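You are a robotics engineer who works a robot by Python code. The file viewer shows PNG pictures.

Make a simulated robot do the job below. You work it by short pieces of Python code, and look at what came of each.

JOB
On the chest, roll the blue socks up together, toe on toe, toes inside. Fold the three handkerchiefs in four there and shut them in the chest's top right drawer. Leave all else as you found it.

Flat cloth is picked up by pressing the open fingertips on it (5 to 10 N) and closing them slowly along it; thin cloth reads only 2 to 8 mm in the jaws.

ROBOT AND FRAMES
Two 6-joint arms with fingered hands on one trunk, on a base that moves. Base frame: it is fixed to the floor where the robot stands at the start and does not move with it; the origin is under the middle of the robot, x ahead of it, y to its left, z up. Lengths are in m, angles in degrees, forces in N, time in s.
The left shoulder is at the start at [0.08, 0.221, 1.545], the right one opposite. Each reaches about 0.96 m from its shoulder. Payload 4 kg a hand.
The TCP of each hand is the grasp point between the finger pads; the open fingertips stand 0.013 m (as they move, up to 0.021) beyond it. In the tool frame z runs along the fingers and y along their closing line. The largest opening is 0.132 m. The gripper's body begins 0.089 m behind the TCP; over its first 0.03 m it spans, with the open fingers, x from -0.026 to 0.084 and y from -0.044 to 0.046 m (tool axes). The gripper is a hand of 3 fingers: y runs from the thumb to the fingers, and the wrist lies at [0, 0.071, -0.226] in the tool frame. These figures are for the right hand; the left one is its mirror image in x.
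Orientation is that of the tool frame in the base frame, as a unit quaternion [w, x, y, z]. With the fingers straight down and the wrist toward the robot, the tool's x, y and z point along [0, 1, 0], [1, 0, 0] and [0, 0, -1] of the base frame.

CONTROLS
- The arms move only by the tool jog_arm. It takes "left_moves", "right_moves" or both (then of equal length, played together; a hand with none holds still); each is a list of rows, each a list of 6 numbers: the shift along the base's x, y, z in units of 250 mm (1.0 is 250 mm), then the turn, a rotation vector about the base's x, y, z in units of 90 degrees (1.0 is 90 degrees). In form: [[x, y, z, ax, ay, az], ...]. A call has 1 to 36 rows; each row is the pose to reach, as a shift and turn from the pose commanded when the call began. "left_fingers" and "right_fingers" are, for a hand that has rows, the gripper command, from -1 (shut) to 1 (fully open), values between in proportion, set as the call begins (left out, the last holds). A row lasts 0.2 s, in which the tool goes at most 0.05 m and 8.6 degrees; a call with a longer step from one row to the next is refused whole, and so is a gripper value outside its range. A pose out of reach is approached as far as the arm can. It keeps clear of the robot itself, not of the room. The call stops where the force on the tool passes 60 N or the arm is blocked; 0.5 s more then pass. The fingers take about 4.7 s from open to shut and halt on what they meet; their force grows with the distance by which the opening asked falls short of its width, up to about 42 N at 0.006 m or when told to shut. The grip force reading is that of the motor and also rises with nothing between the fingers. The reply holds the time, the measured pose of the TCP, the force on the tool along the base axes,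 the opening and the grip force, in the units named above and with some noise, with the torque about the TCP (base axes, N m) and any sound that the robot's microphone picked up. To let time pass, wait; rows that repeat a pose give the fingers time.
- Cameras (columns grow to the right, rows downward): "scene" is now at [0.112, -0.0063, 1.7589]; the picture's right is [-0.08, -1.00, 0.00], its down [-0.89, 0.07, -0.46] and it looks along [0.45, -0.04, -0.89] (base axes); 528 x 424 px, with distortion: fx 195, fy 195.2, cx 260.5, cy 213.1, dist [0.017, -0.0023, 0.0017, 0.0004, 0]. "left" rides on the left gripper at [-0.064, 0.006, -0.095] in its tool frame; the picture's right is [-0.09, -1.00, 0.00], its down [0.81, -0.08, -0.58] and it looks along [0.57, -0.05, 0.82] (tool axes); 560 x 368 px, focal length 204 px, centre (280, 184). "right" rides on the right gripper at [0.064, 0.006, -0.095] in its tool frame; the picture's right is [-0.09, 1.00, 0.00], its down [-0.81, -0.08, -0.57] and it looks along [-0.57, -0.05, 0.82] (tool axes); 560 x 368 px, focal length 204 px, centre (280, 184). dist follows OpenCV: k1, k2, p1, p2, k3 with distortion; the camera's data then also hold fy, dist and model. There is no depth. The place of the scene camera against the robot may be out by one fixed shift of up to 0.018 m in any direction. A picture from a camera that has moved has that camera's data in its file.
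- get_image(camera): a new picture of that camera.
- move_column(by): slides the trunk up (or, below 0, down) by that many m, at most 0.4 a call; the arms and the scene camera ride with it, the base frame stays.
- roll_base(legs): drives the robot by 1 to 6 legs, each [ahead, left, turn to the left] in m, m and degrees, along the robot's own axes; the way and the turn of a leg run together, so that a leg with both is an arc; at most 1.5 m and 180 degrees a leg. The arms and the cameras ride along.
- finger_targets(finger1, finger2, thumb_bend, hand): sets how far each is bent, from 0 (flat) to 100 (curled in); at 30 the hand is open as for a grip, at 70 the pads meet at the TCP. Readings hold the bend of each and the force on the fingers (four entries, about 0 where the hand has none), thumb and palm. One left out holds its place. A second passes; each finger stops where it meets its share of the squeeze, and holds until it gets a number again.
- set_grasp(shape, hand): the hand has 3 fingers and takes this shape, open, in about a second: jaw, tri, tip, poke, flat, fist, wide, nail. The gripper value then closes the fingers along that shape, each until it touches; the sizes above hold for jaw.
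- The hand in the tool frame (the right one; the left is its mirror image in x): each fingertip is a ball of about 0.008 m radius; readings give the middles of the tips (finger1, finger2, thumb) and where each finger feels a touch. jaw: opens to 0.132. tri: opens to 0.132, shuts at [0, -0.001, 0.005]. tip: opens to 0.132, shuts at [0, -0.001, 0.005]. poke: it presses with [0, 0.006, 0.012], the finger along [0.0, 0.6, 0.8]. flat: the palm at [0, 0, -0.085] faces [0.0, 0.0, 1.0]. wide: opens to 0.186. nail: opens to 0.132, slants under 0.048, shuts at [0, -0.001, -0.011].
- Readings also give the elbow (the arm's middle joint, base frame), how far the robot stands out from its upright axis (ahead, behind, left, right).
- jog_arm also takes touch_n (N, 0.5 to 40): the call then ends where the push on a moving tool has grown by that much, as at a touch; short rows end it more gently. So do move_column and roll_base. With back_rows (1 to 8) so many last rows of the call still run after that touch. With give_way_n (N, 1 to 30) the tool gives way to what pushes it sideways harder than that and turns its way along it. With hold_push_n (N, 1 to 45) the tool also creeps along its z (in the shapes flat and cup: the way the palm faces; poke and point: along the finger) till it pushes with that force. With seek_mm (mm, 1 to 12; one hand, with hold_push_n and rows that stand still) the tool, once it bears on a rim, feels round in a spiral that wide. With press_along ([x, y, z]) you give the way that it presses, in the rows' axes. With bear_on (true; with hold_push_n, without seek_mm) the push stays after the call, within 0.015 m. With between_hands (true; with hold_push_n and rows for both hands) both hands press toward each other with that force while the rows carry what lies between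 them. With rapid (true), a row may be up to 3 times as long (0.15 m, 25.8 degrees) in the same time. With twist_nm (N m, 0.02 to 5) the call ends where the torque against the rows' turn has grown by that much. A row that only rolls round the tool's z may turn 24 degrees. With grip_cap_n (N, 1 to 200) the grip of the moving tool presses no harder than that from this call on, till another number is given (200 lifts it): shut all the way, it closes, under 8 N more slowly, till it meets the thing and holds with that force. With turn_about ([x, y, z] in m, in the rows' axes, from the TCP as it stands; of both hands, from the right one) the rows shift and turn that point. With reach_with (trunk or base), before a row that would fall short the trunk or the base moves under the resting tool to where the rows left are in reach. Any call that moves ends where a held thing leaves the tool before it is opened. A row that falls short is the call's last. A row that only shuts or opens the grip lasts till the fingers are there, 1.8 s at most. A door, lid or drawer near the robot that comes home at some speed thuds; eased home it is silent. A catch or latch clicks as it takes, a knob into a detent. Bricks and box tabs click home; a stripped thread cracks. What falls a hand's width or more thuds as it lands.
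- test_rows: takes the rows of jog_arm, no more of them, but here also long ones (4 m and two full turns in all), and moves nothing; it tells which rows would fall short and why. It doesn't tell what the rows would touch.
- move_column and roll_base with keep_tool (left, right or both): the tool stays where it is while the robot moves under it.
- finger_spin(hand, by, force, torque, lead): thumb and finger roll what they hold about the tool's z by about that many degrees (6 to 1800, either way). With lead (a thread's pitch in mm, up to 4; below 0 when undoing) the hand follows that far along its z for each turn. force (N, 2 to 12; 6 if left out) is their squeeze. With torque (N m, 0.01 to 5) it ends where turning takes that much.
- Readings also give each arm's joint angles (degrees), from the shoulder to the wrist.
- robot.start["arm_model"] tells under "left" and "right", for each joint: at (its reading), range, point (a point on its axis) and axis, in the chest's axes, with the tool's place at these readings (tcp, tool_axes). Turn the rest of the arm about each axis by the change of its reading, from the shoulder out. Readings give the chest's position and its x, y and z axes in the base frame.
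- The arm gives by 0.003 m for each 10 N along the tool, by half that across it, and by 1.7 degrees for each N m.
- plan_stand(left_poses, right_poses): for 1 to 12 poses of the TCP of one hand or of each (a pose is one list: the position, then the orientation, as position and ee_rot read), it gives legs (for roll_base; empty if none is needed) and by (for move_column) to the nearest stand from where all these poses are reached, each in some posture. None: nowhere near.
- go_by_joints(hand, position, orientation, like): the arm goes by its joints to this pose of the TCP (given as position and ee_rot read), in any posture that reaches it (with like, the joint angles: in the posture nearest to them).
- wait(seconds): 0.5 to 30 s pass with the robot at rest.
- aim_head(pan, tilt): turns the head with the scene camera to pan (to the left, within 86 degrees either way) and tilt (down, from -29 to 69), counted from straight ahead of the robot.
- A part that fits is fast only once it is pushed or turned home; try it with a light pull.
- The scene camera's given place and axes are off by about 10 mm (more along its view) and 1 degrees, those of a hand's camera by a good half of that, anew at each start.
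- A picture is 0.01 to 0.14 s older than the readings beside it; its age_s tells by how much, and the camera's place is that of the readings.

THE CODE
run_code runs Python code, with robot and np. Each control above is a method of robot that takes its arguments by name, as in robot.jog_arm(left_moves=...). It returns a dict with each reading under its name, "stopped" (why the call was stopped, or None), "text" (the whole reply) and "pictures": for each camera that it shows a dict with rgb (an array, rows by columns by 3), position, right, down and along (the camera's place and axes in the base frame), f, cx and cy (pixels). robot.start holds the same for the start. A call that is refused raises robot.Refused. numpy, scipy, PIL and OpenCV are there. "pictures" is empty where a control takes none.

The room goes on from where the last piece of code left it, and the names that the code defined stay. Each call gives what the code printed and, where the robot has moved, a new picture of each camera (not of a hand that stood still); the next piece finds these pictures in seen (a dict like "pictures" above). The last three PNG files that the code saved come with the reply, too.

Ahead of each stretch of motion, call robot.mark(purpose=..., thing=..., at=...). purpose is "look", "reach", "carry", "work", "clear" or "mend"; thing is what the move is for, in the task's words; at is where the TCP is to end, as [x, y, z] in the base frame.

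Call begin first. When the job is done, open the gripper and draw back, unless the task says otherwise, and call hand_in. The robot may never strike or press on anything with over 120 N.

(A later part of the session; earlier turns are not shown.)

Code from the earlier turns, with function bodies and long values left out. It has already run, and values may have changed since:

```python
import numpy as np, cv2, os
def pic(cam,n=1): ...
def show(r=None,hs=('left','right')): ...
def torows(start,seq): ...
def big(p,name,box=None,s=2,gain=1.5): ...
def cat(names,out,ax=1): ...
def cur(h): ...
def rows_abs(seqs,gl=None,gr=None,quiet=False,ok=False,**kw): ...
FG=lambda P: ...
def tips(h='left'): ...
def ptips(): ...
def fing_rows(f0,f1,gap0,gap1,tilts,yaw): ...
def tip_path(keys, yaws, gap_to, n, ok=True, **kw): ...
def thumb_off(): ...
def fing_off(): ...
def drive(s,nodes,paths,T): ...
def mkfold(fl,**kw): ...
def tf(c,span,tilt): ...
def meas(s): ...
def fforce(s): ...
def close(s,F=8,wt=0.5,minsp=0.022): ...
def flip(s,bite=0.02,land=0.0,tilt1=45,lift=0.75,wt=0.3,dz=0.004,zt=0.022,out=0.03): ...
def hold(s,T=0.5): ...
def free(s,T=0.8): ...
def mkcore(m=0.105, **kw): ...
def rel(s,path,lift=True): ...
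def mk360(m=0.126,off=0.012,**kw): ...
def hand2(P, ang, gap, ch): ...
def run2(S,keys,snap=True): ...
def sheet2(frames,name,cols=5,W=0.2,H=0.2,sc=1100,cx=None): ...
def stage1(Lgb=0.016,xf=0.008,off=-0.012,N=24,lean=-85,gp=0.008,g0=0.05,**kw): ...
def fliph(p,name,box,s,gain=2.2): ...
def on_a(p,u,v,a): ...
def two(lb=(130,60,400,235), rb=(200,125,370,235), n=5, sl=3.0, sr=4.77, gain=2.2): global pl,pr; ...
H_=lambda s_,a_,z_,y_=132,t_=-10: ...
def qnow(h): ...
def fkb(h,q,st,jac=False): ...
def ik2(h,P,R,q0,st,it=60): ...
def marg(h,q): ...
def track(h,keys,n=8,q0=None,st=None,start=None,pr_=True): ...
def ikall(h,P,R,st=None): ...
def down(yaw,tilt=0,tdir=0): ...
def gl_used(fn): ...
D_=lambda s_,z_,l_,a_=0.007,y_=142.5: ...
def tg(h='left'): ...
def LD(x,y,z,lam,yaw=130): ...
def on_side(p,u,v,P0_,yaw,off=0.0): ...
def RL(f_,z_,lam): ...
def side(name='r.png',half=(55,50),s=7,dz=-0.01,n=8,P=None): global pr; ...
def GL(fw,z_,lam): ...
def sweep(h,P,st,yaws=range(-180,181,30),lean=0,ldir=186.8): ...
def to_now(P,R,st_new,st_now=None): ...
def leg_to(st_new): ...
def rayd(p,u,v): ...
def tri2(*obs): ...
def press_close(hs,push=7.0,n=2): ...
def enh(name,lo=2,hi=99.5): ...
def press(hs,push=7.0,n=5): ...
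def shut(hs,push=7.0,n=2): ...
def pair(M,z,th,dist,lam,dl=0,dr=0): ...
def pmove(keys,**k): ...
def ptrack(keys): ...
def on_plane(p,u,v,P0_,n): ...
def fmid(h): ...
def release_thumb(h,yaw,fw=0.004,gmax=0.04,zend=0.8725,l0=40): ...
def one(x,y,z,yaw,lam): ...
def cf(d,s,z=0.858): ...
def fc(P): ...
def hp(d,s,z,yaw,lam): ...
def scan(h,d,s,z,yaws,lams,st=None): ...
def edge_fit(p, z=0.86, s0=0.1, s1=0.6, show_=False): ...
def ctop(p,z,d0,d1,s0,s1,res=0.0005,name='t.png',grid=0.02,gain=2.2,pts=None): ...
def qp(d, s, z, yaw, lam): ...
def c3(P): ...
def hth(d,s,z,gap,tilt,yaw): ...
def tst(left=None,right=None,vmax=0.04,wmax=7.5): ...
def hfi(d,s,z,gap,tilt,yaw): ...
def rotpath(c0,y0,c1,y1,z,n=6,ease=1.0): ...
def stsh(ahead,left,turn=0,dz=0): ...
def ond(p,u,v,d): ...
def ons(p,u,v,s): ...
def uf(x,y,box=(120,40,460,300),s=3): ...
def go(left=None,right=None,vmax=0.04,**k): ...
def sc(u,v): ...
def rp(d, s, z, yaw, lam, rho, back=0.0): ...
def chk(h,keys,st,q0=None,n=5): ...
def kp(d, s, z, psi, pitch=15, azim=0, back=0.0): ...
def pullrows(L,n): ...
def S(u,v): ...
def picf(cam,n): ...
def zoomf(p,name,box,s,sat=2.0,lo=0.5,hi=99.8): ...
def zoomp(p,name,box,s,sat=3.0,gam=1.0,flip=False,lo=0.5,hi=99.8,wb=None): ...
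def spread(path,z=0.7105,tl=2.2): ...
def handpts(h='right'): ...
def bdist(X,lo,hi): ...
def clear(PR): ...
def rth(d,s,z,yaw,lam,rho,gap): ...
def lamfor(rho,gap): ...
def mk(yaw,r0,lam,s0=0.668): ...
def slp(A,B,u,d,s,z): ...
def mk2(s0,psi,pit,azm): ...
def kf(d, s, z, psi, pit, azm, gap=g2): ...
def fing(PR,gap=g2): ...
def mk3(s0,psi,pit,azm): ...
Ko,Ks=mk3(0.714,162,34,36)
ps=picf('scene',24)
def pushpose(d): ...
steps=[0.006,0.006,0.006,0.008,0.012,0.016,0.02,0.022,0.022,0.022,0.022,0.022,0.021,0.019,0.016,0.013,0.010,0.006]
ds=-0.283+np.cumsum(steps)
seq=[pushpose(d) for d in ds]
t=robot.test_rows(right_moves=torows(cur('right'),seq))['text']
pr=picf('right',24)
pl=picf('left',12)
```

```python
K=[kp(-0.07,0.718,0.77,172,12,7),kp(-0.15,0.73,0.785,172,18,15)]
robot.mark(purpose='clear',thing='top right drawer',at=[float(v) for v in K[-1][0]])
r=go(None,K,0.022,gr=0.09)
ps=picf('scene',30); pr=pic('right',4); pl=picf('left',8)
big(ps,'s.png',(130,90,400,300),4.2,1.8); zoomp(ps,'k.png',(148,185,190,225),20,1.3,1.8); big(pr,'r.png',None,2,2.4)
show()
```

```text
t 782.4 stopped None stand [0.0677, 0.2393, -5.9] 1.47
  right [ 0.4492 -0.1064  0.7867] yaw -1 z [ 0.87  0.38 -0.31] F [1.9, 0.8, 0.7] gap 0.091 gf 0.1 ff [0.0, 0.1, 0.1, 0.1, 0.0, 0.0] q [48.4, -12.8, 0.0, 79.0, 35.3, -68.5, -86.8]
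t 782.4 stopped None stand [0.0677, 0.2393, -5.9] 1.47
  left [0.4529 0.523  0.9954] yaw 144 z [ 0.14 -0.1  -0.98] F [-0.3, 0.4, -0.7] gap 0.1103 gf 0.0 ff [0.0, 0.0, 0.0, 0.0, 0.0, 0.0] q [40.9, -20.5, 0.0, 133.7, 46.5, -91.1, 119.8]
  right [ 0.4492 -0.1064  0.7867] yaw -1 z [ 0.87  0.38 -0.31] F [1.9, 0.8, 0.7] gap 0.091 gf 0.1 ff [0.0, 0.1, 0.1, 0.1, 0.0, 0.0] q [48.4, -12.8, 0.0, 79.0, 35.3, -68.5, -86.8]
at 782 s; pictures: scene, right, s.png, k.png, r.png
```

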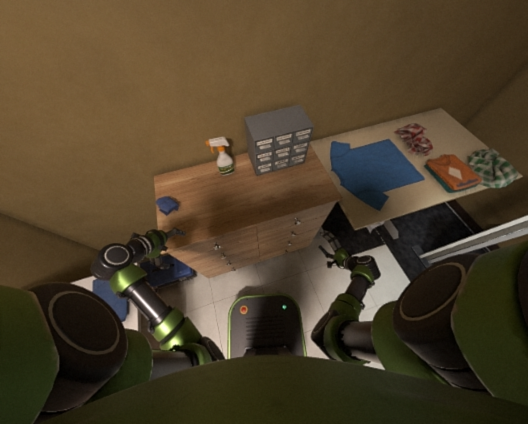

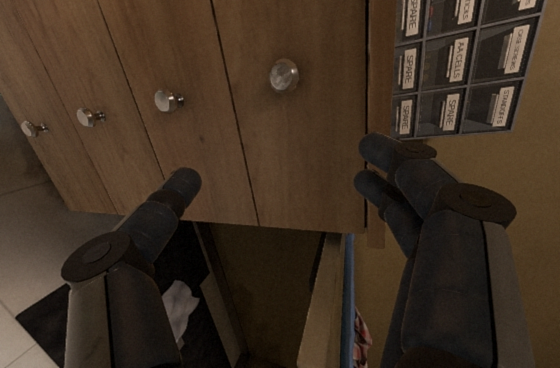

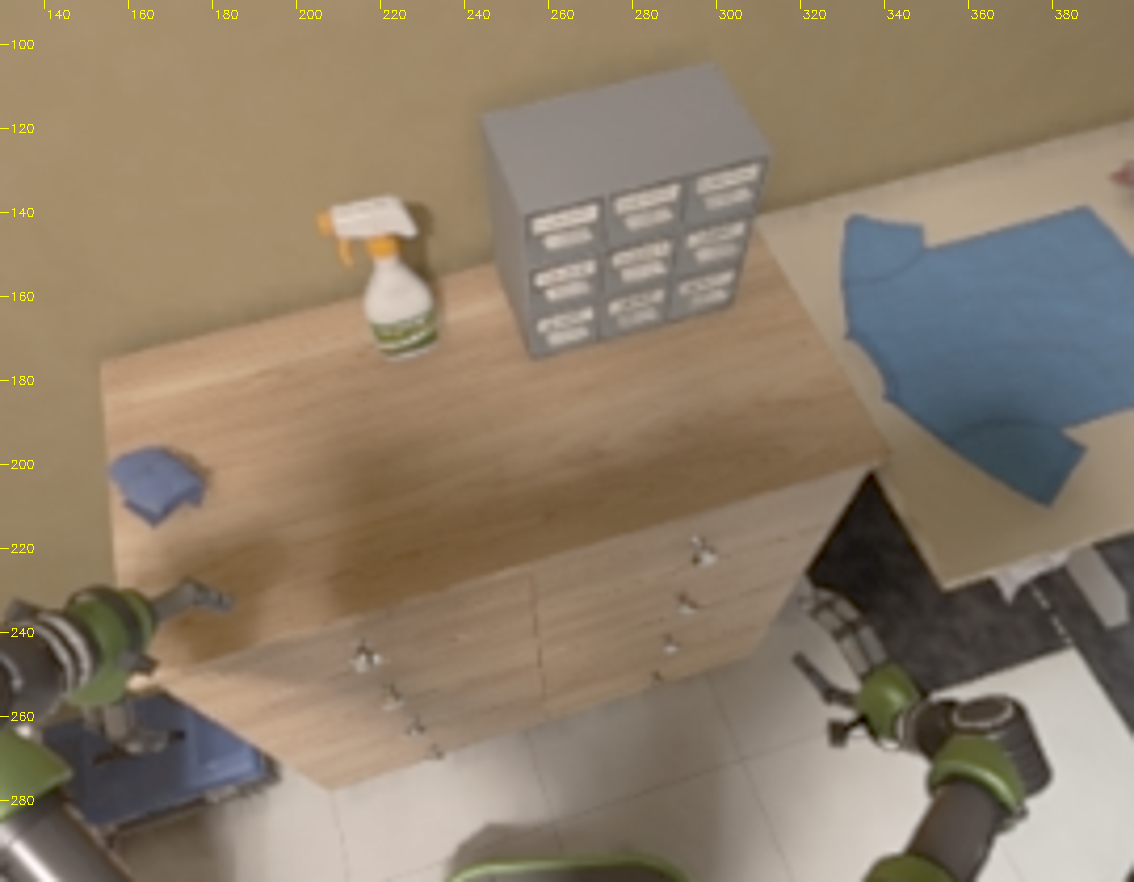

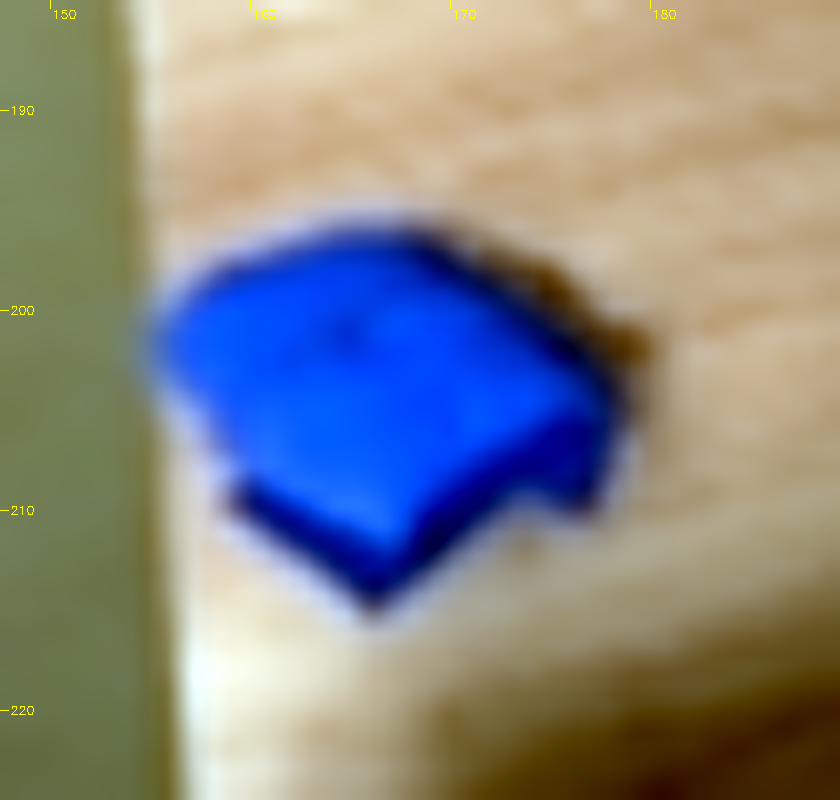

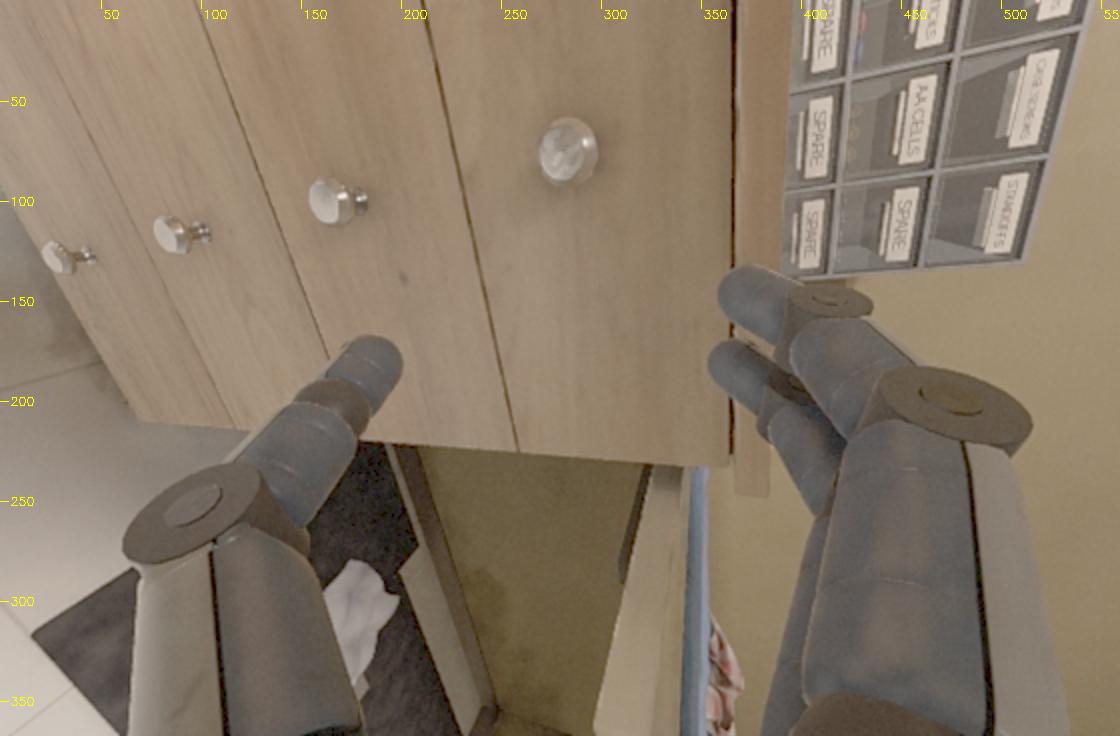

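```python
p0=robot.start['pictures']['scene']
big(p0,'a.png',None,2.2,1.8); big(ps,'b.png',None,2.2,1.8)
ctop(p0,0.0,-0.5,0.6,0.7,1.9,0.003,'f0.png',grid=0.1,gain=2.2); ctop(ps,0.0,-0.5,0.6,0.7,1.9,0.003,'f1.png',grid=0.1,gain=2.2); cat(['f0.png','f1.png'],'c.png')
```

```text
at 782 s; pictures: a.png, b.png, c.png
```

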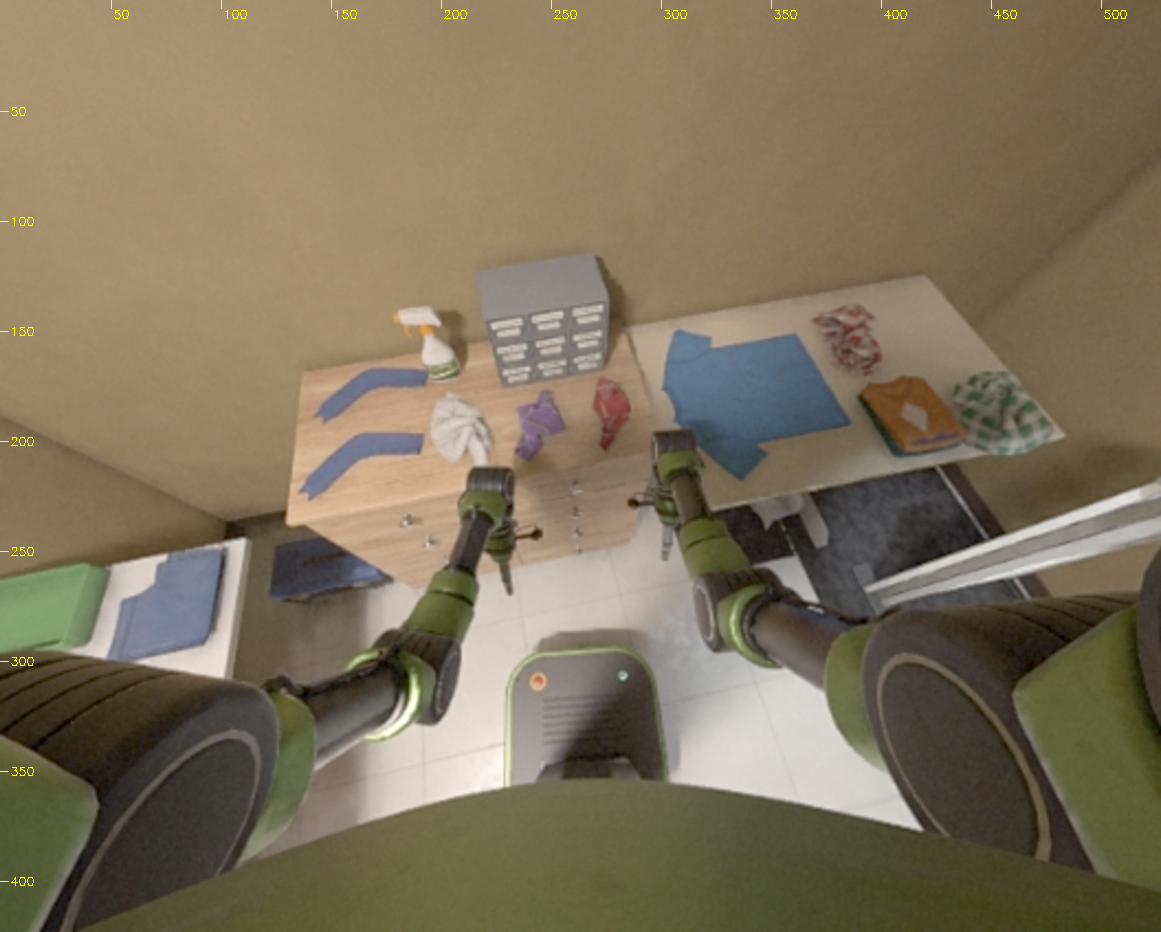

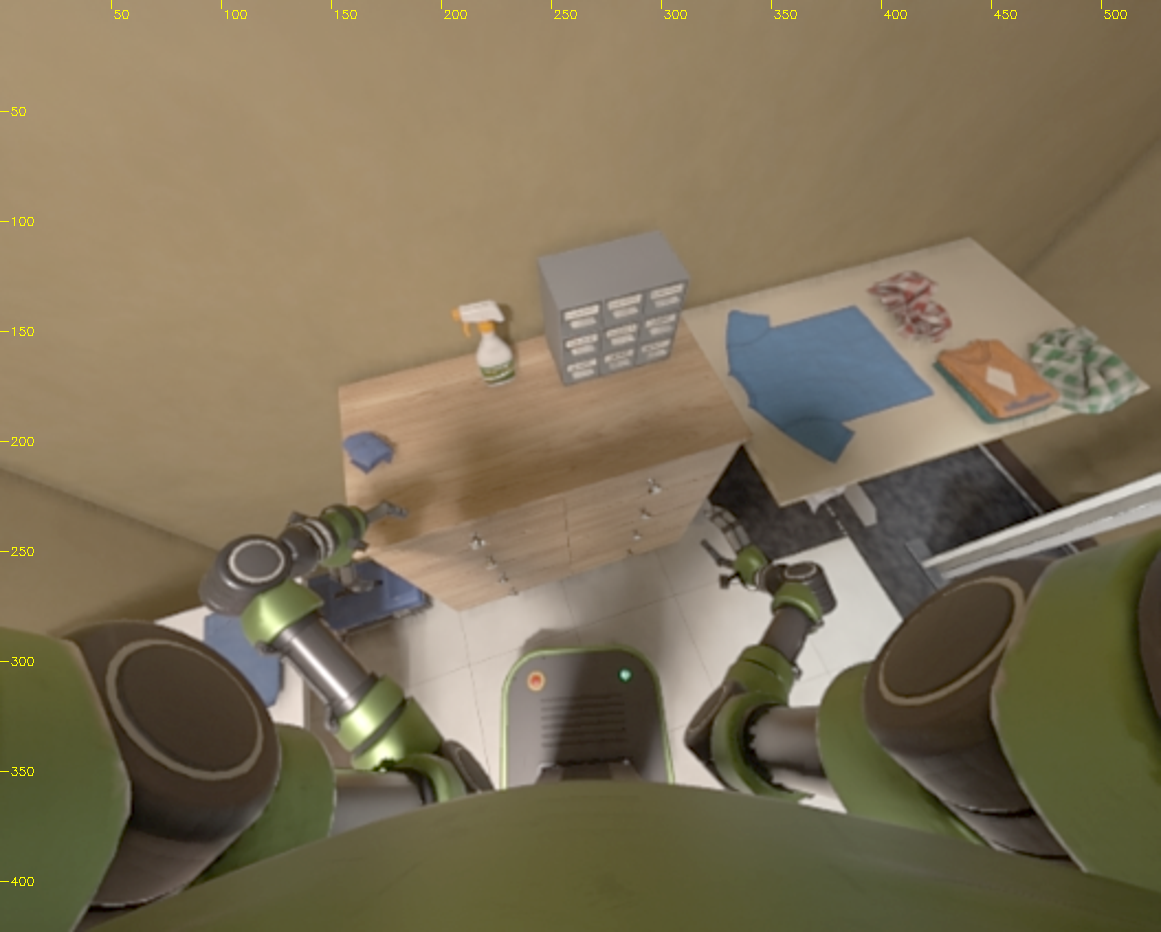

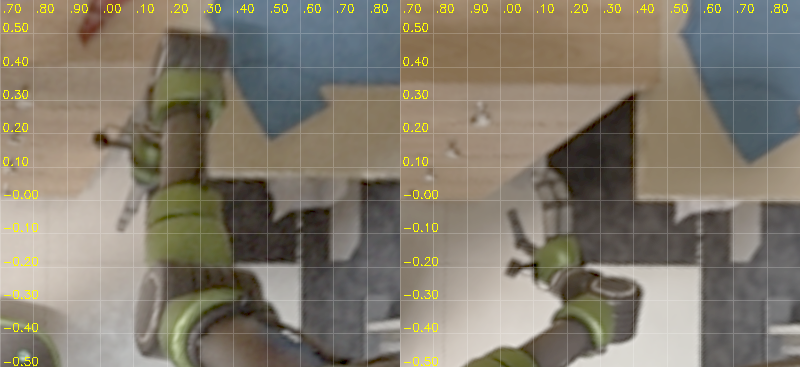

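Request:
hand_in()

```text
Handed in.
```

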